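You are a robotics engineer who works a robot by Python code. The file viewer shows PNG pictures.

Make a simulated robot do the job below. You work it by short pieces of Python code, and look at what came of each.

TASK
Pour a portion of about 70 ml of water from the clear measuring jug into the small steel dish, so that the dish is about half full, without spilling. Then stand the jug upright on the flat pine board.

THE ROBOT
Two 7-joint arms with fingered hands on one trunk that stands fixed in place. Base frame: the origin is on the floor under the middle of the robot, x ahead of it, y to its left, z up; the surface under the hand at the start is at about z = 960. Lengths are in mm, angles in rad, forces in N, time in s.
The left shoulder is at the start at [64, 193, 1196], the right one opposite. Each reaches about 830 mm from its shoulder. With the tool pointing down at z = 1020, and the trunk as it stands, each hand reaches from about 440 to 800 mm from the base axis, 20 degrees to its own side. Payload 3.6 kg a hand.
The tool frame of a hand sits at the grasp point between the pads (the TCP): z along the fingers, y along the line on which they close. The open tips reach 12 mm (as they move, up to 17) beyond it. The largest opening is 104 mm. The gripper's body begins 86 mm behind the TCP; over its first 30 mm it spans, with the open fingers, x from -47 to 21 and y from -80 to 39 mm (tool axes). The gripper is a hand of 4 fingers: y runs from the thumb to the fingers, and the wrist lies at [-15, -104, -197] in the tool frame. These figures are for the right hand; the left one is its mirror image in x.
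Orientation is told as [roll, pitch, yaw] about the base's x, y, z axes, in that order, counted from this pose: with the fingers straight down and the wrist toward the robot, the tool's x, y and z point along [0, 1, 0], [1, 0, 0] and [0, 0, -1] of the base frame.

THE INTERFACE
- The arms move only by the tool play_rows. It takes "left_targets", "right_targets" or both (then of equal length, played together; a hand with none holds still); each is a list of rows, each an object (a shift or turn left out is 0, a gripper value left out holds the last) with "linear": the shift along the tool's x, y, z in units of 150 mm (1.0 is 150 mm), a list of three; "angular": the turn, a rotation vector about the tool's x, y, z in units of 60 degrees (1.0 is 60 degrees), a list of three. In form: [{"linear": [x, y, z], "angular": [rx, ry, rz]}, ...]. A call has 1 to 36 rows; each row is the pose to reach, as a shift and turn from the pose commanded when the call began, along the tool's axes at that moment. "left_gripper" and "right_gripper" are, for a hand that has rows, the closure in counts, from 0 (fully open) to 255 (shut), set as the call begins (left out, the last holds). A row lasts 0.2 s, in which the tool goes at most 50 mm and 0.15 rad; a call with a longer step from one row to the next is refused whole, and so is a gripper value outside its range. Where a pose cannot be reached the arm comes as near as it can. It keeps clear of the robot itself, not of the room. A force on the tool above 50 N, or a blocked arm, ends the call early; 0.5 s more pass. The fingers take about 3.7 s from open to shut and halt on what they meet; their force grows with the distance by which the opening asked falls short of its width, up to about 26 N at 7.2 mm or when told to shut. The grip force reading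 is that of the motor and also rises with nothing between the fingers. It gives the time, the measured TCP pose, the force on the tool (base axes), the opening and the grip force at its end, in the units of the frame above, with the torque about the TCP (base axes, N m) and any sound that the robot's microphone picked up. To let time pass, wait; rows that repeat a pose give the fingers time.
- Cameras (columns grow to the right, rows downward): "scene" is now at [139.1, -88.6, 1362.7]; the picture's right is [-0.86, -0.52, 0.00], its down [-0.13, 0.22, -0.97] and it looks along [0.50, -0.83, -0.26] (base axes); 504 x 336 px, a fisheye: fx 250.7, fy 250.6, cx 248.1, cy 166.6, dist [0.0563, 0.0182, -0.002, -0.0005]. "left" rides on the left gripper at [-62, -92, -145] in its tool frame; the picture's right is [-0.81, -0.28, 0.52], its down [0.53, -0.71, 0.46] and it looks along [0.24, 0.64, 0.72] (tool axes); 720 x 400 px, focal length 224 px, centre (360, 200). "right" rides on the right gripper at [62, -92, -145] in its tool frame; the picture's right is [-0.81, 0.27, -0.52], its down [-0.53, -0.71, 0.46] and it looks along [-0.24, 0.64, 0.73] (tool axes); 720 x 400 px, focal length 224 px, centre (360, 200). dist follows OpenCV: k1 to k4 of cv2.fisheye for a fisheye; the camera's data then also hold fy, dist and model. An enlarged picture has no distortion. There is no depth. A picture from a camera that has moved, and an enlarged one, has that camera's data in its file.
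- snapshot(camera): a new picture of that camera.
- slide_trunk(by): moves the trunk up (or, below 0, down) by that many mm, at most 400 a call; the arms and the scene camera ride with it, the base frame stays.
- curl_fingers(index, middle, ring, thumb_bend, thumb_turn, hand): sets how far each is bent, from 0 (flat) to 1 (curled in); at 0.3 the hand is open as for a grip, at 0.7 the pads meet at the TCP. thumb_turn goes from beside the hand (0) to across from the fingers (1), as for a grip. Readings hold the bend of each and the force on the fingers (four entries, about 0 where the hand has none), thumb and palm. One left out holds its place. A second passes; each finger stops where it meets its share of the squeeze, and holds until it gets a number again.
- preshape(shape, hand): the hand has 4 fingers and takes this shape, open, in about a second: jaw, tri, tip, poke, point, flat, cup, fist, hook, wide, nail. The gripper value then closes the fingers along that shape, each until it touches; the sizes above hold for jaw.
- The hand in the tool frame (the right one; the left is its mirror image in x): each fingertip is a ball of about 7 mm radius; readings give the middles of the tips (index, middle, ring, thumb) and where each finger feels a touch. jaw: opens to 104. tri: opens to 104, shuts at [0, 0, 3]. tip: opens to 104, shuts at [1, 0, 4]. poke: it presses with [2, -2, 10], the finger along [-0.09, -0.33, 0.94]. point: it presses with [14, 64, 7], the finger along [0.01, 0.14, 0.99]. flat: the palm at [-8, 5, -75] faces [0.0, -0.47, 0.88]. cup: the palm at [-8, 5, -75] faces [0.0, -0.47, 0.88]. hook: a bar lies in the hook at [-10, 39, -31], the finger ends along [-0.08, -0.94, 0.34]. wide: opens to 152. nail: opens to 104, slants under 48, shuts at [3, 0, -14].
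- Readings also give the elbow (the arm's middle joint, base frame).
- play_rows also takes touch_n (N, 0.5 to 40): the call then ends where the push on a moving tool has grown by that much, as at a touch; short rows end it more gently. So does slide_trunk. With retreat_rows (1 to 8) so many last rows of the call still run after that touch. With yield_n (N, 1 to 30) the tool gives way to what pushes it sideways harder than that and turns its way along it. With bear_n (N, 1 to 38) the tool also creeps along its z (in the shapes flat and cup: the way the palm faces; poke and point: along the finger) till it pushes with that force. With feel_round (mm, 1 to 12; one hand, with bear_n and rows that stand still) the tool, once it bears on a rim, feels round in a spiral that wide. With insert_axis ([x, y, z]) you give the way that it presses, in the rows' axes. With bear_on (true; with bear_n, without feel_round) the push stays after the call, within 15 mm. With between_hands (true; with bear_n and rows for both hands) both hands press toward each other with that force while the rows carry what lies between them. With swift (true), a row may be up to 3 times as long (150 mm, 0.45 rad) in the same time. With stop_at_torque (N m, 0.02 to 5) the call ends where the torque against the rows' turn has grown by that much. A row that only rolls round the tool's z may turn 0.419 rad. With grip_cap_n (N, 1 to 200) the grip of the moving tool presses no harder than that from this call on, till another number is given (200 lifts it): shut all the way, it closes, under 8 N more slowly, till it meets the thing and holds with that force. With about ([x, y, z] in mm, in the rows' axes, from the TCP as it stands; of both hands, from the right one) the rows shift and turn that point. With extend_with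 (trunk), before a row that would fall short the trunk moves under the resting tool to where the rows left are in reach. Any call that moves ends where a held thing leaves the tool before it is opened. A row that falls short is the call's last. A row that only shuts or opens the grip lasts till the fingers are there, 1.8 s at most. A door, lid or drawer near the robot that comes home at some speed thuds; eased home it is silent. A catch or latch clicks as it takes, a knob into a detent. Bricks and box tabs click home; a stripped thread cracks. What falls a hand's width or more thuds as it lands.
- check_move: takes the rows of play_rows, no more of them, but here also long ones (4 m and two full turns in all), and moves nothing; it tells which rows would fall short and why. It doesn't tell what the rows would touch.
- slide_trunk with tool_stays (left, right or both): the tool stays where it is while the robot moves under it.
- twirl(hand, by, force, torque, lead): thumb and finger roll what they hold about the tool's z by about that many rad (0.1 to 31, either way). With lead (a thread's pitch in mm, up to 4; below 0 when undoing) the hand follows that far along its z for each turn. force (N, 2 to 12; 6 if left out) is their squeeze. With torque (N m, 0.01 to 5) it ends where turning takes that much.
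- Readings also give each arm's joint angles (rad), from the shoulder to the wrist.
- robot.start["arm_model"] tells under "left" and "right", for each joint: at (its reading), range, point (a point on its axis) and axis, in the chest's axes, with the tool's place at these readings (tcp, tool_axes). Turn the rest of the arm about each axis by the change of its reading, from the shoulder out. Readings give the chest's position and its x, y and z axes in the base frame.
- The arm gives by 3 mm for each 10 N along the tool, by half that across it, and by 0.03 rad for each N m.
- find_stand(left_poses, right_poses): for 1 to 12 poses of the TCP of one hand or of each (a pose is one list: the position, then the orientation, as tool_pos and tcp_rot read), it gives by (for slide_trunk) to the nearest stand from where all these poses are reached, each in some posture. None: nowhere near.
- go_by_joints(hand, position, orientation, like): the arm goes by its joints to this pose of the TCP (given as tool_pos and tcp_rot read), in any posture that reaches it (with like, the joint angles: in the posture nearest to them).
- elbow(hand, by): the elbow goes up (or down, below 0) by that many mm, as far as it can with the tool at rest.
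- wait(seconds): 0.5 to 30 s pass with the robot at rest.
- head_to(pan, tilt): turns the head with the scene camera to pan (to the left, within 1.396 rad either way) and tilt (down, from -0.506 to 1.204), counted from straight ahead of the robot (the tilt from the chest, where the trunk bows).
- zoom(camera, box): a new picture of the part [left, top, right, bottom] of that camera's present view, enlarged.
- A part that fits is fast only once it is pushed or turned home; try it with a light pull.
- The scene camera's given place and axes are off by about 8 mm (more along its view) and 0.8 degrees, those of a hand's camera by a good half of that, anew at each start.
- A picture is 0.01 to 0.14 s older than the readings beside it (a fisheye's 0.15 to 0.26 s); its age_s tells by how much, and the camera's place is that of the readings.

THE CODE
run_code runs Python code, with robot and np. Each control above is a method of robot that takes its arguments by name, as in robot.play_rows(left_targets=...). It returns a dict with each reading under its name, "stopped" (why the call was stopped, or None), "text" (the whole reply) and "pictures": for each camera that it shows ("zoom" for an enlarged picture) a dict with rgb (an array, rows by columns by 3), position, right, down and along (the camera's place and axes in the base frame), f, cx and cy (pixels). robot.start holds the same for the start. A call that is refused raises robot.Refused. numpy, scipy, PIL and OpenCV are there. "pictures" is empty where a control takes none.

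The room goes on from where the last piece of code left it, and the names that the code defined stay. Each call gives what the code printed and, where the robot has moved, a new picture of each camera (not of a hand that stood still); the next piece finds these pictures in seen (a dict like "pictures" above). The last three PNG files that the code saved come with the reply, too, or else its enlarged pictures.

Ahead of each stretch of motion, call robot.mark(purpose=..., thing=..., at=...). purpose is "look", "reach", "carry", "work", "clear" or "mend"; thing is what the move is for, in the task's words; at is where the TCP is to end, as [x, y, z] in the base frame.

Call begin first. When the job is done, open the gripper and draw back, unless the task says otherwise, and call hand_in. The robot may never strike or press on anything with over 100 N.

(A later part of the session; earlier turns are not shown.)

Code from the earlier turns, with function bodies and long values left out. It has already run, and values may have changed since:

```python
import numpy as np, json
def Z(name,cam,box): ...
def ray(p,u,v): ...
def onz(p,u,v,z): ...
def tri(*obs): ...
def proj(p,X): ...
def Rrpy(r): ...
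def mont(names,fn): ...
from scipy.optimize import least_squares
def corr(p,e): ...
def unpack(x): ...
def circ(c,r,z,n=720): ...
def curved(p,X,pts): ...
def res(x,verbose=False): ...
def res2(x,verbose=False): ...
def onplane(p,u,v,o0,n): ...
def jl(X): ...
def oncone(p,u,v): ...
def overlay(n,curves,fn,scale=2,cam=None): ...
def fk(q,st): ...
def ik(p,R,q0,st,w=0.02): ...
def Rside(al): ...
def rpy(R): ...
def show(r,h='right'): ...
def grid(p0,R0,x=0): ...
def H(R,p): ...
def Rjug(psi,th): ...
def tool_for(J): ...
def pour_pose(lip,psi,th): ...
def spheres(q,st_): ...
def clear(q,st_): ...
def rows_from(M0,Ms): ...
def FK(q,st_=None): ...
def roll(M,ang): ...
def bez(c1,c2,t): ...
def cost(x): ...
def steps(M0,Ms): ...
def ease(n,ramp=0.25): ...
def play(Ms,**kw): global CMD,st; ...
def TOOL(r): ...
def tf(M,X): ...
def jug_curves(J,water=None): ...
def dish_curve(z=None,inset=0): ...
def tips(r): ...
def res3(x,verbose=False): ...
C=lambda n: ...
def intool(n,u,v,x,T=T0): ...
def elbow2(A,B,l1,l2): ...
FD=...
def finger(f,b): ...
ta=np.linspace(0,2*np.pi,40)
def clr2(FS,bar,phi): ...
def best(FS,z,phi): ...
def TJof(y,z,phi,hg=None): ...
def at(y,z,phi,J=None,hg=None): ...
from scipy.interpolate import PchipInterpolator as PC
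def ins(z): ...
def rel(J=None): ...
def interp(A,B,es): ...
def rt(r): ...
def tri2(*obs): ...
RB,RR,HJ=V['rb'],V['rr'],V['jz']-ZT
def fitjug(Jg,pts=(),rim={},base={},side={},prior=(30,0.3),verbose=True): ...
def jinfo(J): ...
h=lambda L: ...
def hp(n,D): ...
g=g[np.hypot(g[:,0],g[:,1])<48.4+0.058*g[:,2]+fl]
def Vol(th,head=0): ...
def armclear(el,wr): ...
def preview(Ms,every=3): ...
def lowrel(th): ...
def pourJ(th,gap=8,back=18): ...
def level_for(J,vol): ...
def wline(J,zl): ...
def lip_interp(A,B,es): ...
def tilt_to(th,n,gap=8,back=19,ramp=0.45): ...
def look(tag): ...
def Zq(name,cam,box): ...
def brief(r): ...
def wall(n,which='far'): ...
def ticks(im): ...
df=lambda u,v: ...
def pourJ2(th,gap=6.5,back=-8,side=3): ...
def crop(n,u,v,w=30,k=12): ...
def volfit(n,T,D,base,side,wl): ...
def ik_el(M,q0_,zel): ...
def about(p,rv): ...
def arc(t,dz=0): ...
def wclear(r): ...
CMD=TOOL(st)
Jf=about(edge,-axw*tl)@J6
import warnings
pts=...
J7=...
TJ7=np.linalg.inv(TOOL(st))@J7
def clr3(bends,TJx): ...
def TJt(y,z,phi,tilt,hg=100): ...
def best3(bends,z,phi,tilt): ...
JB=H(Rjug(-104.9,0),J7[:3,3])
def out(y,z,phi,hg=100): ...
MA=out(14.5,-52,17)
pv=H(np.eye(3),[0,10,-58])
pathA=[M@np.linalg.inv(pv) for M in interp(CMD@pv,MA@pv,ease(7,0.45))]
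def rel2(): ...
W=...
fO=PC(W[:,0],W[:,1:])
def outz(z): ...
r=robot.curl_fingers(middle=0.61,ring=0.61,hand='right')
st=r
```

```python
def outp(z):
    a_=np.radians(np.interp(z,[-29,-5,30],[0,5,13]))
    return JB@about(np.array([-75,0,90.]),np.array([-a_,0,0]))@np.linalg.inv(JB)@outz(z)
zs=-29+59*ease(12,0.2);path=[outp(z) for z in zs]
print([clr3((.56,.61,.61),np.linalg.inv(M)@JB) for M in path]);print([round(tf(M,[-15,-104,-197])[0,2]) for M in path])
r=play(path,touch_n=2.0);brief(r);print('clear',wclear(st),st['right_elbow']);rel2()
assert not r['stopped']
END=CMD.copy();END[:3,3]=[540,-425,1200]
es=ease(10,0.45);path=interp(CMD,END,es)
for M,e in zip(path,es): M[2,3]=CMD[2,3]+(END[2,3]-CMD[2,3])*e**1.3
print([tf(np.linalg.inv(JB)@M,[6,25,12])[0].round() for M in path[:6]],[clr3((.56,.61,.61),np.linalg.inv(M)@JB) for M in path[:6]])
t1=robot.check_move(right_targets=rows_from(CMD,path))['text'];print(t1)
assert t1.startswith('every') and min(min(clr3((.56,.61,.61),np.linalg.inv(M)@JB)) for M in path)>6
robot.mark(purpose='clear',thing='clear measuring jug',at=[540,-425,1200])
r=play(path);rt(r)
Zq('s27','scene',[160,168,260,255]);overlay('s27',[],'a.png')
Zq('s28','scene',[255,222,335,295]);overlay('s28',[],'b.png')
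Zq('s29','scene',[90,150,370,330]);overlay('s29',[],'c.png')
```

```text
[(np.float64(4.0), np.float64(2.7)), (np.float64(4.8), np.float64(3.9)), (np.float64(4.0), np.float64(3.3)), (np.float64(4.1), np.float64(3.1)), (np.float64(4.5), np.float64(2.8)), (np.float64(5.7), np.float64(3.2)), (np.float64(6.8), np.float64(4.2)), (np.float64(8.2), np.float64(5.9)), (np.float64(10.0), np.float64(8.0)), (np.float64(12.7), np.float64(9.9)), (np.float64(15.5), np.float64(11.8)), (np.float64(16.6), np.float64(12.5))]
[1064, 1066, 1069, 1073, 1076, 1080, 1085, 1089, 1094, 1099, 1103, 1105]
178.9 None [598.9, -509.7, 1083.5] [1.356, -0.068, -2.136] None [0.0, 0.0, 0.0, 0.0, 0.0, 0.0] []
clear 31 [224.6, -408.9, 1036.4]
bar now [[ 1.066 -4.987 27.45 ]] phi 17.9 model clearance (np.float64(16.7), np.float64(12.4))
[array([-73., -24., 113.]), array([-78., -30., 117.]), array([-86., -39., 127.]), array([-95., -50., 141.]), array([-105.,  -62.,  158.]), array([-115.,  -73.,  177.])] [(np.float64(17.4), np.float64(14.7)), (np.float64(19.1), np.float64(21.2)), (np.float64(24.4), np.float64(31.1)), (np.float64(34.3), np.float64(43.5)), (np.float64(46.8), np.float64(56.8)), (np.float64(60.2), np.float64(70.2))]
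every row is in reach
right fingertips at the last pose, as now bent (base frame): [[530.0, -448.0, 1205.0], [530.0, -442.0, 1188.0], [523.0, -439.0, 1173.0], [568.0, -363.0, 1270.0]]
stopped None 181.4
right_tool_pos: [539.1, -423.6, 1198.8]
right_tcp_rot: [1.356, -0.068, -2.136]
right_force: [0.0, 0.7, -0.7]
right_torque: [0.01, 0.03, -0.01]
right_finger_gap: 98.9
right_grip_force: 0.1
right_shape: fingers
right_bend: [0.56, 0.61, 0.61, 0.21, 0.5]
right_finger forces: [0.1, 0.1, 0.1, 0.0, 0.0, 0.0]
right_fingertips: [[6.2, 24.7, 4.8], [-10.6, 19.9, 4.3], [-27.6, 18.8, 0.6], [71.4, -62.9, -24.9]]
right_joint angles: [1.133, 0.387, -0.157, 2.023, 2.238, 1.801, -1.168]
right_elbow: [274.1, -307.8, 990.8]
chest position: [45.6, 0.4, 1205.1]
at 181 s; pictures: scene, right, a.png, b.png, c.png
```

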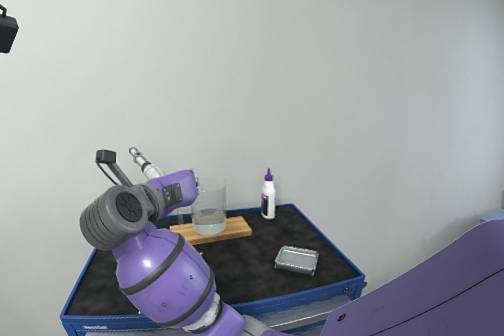

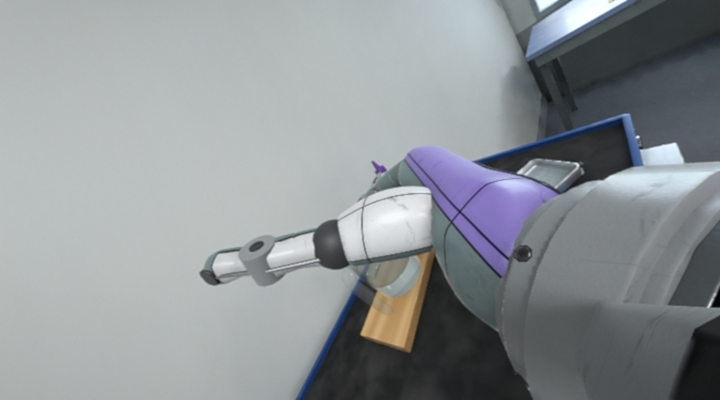

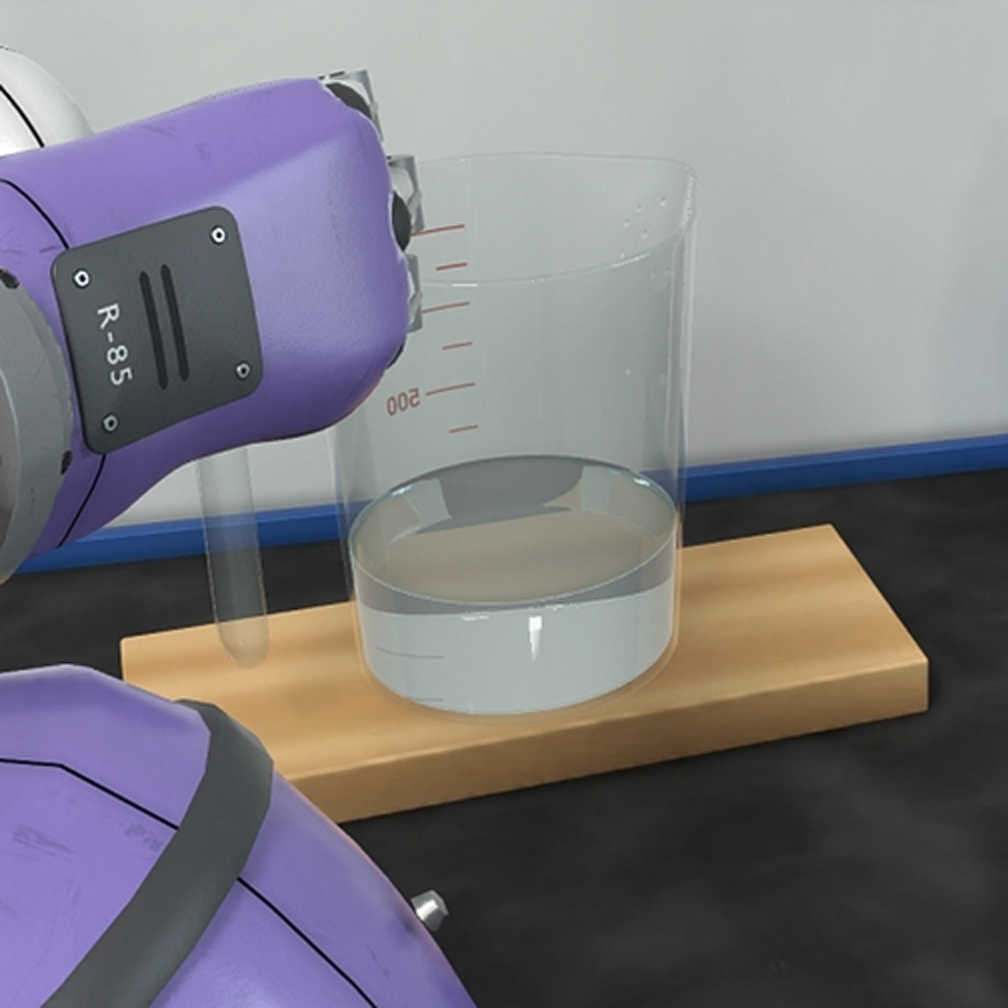

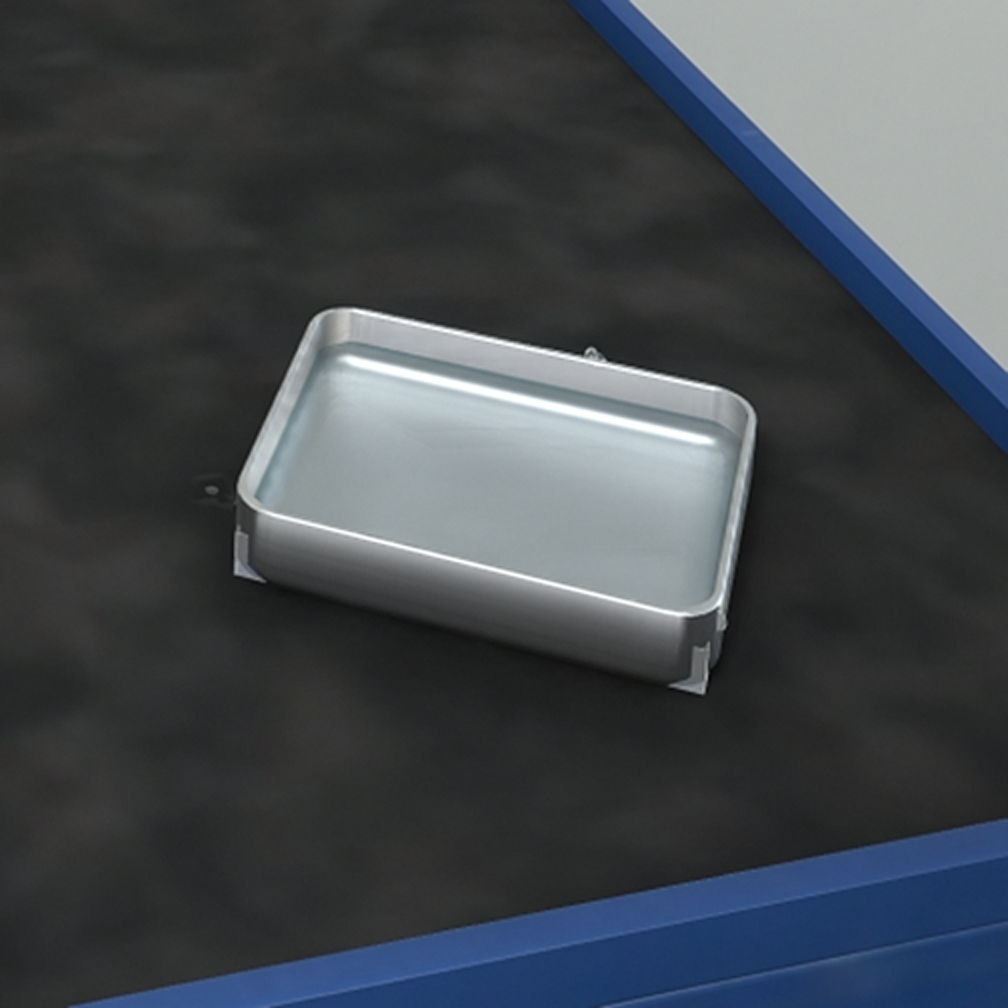

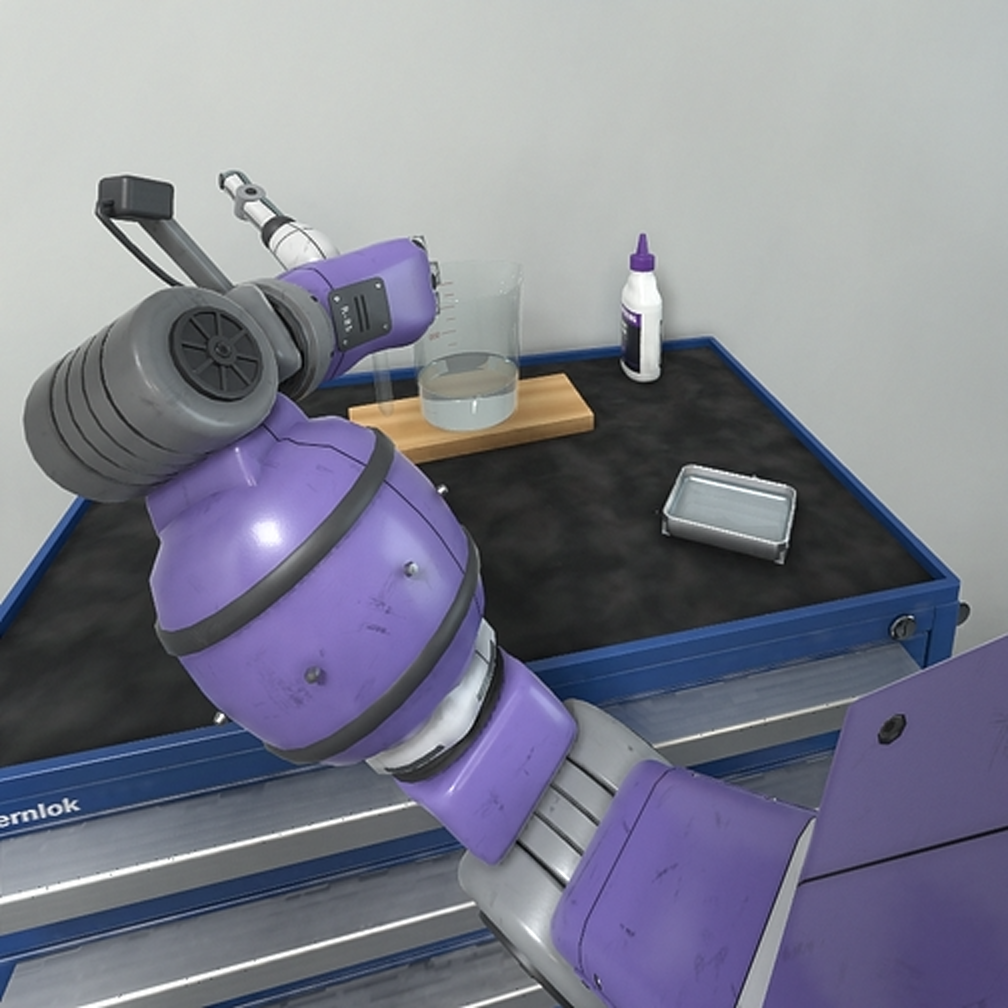

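```python
c_=wall('s28');pr=c_[:,300:850,0].mean(1);i=np.argmin(np.gradient(pr)[90:170])+90;lv=24-i/10
print('dish level',lv,'ml',round((lv-1.1)*7.35),'fill',round((lv-1.1)/18.1,2))
wl=h([(352,548),(400,483),(480,459),(560,456),(640,476),(678,522),(640,571),(560,598),(480,603),(400,590)])
def f(x): return np.r_[curved(C('s27'),circ(x[:2],50.8,x[2]),wl),(x[:2]-JB[:2,3])/0.3]
o=least_squares(f,[*JB[:2,3],1018]).x;z=o[2]-JB[2,3];print('jug level',z,'ml',np.clip(z-g[:,2]+0.5,0,1).sum()/1000)
print('hand to jug',clr3((.56,.61,.61),np.linalg.inv(TOOL(st))@JB),'forearm',wclear(st))
```

```text
dish level 11.1 ml 74 fill 0.55
jug level 40.380053960823375 ml 281.508236273257
hand to jug (np.float64(95.3), np.float64(103.9)) forearm 32
at 181 s; pictures: none, as the robot has not moved
```

Request:
hand_in()

```text
Handed in.
```

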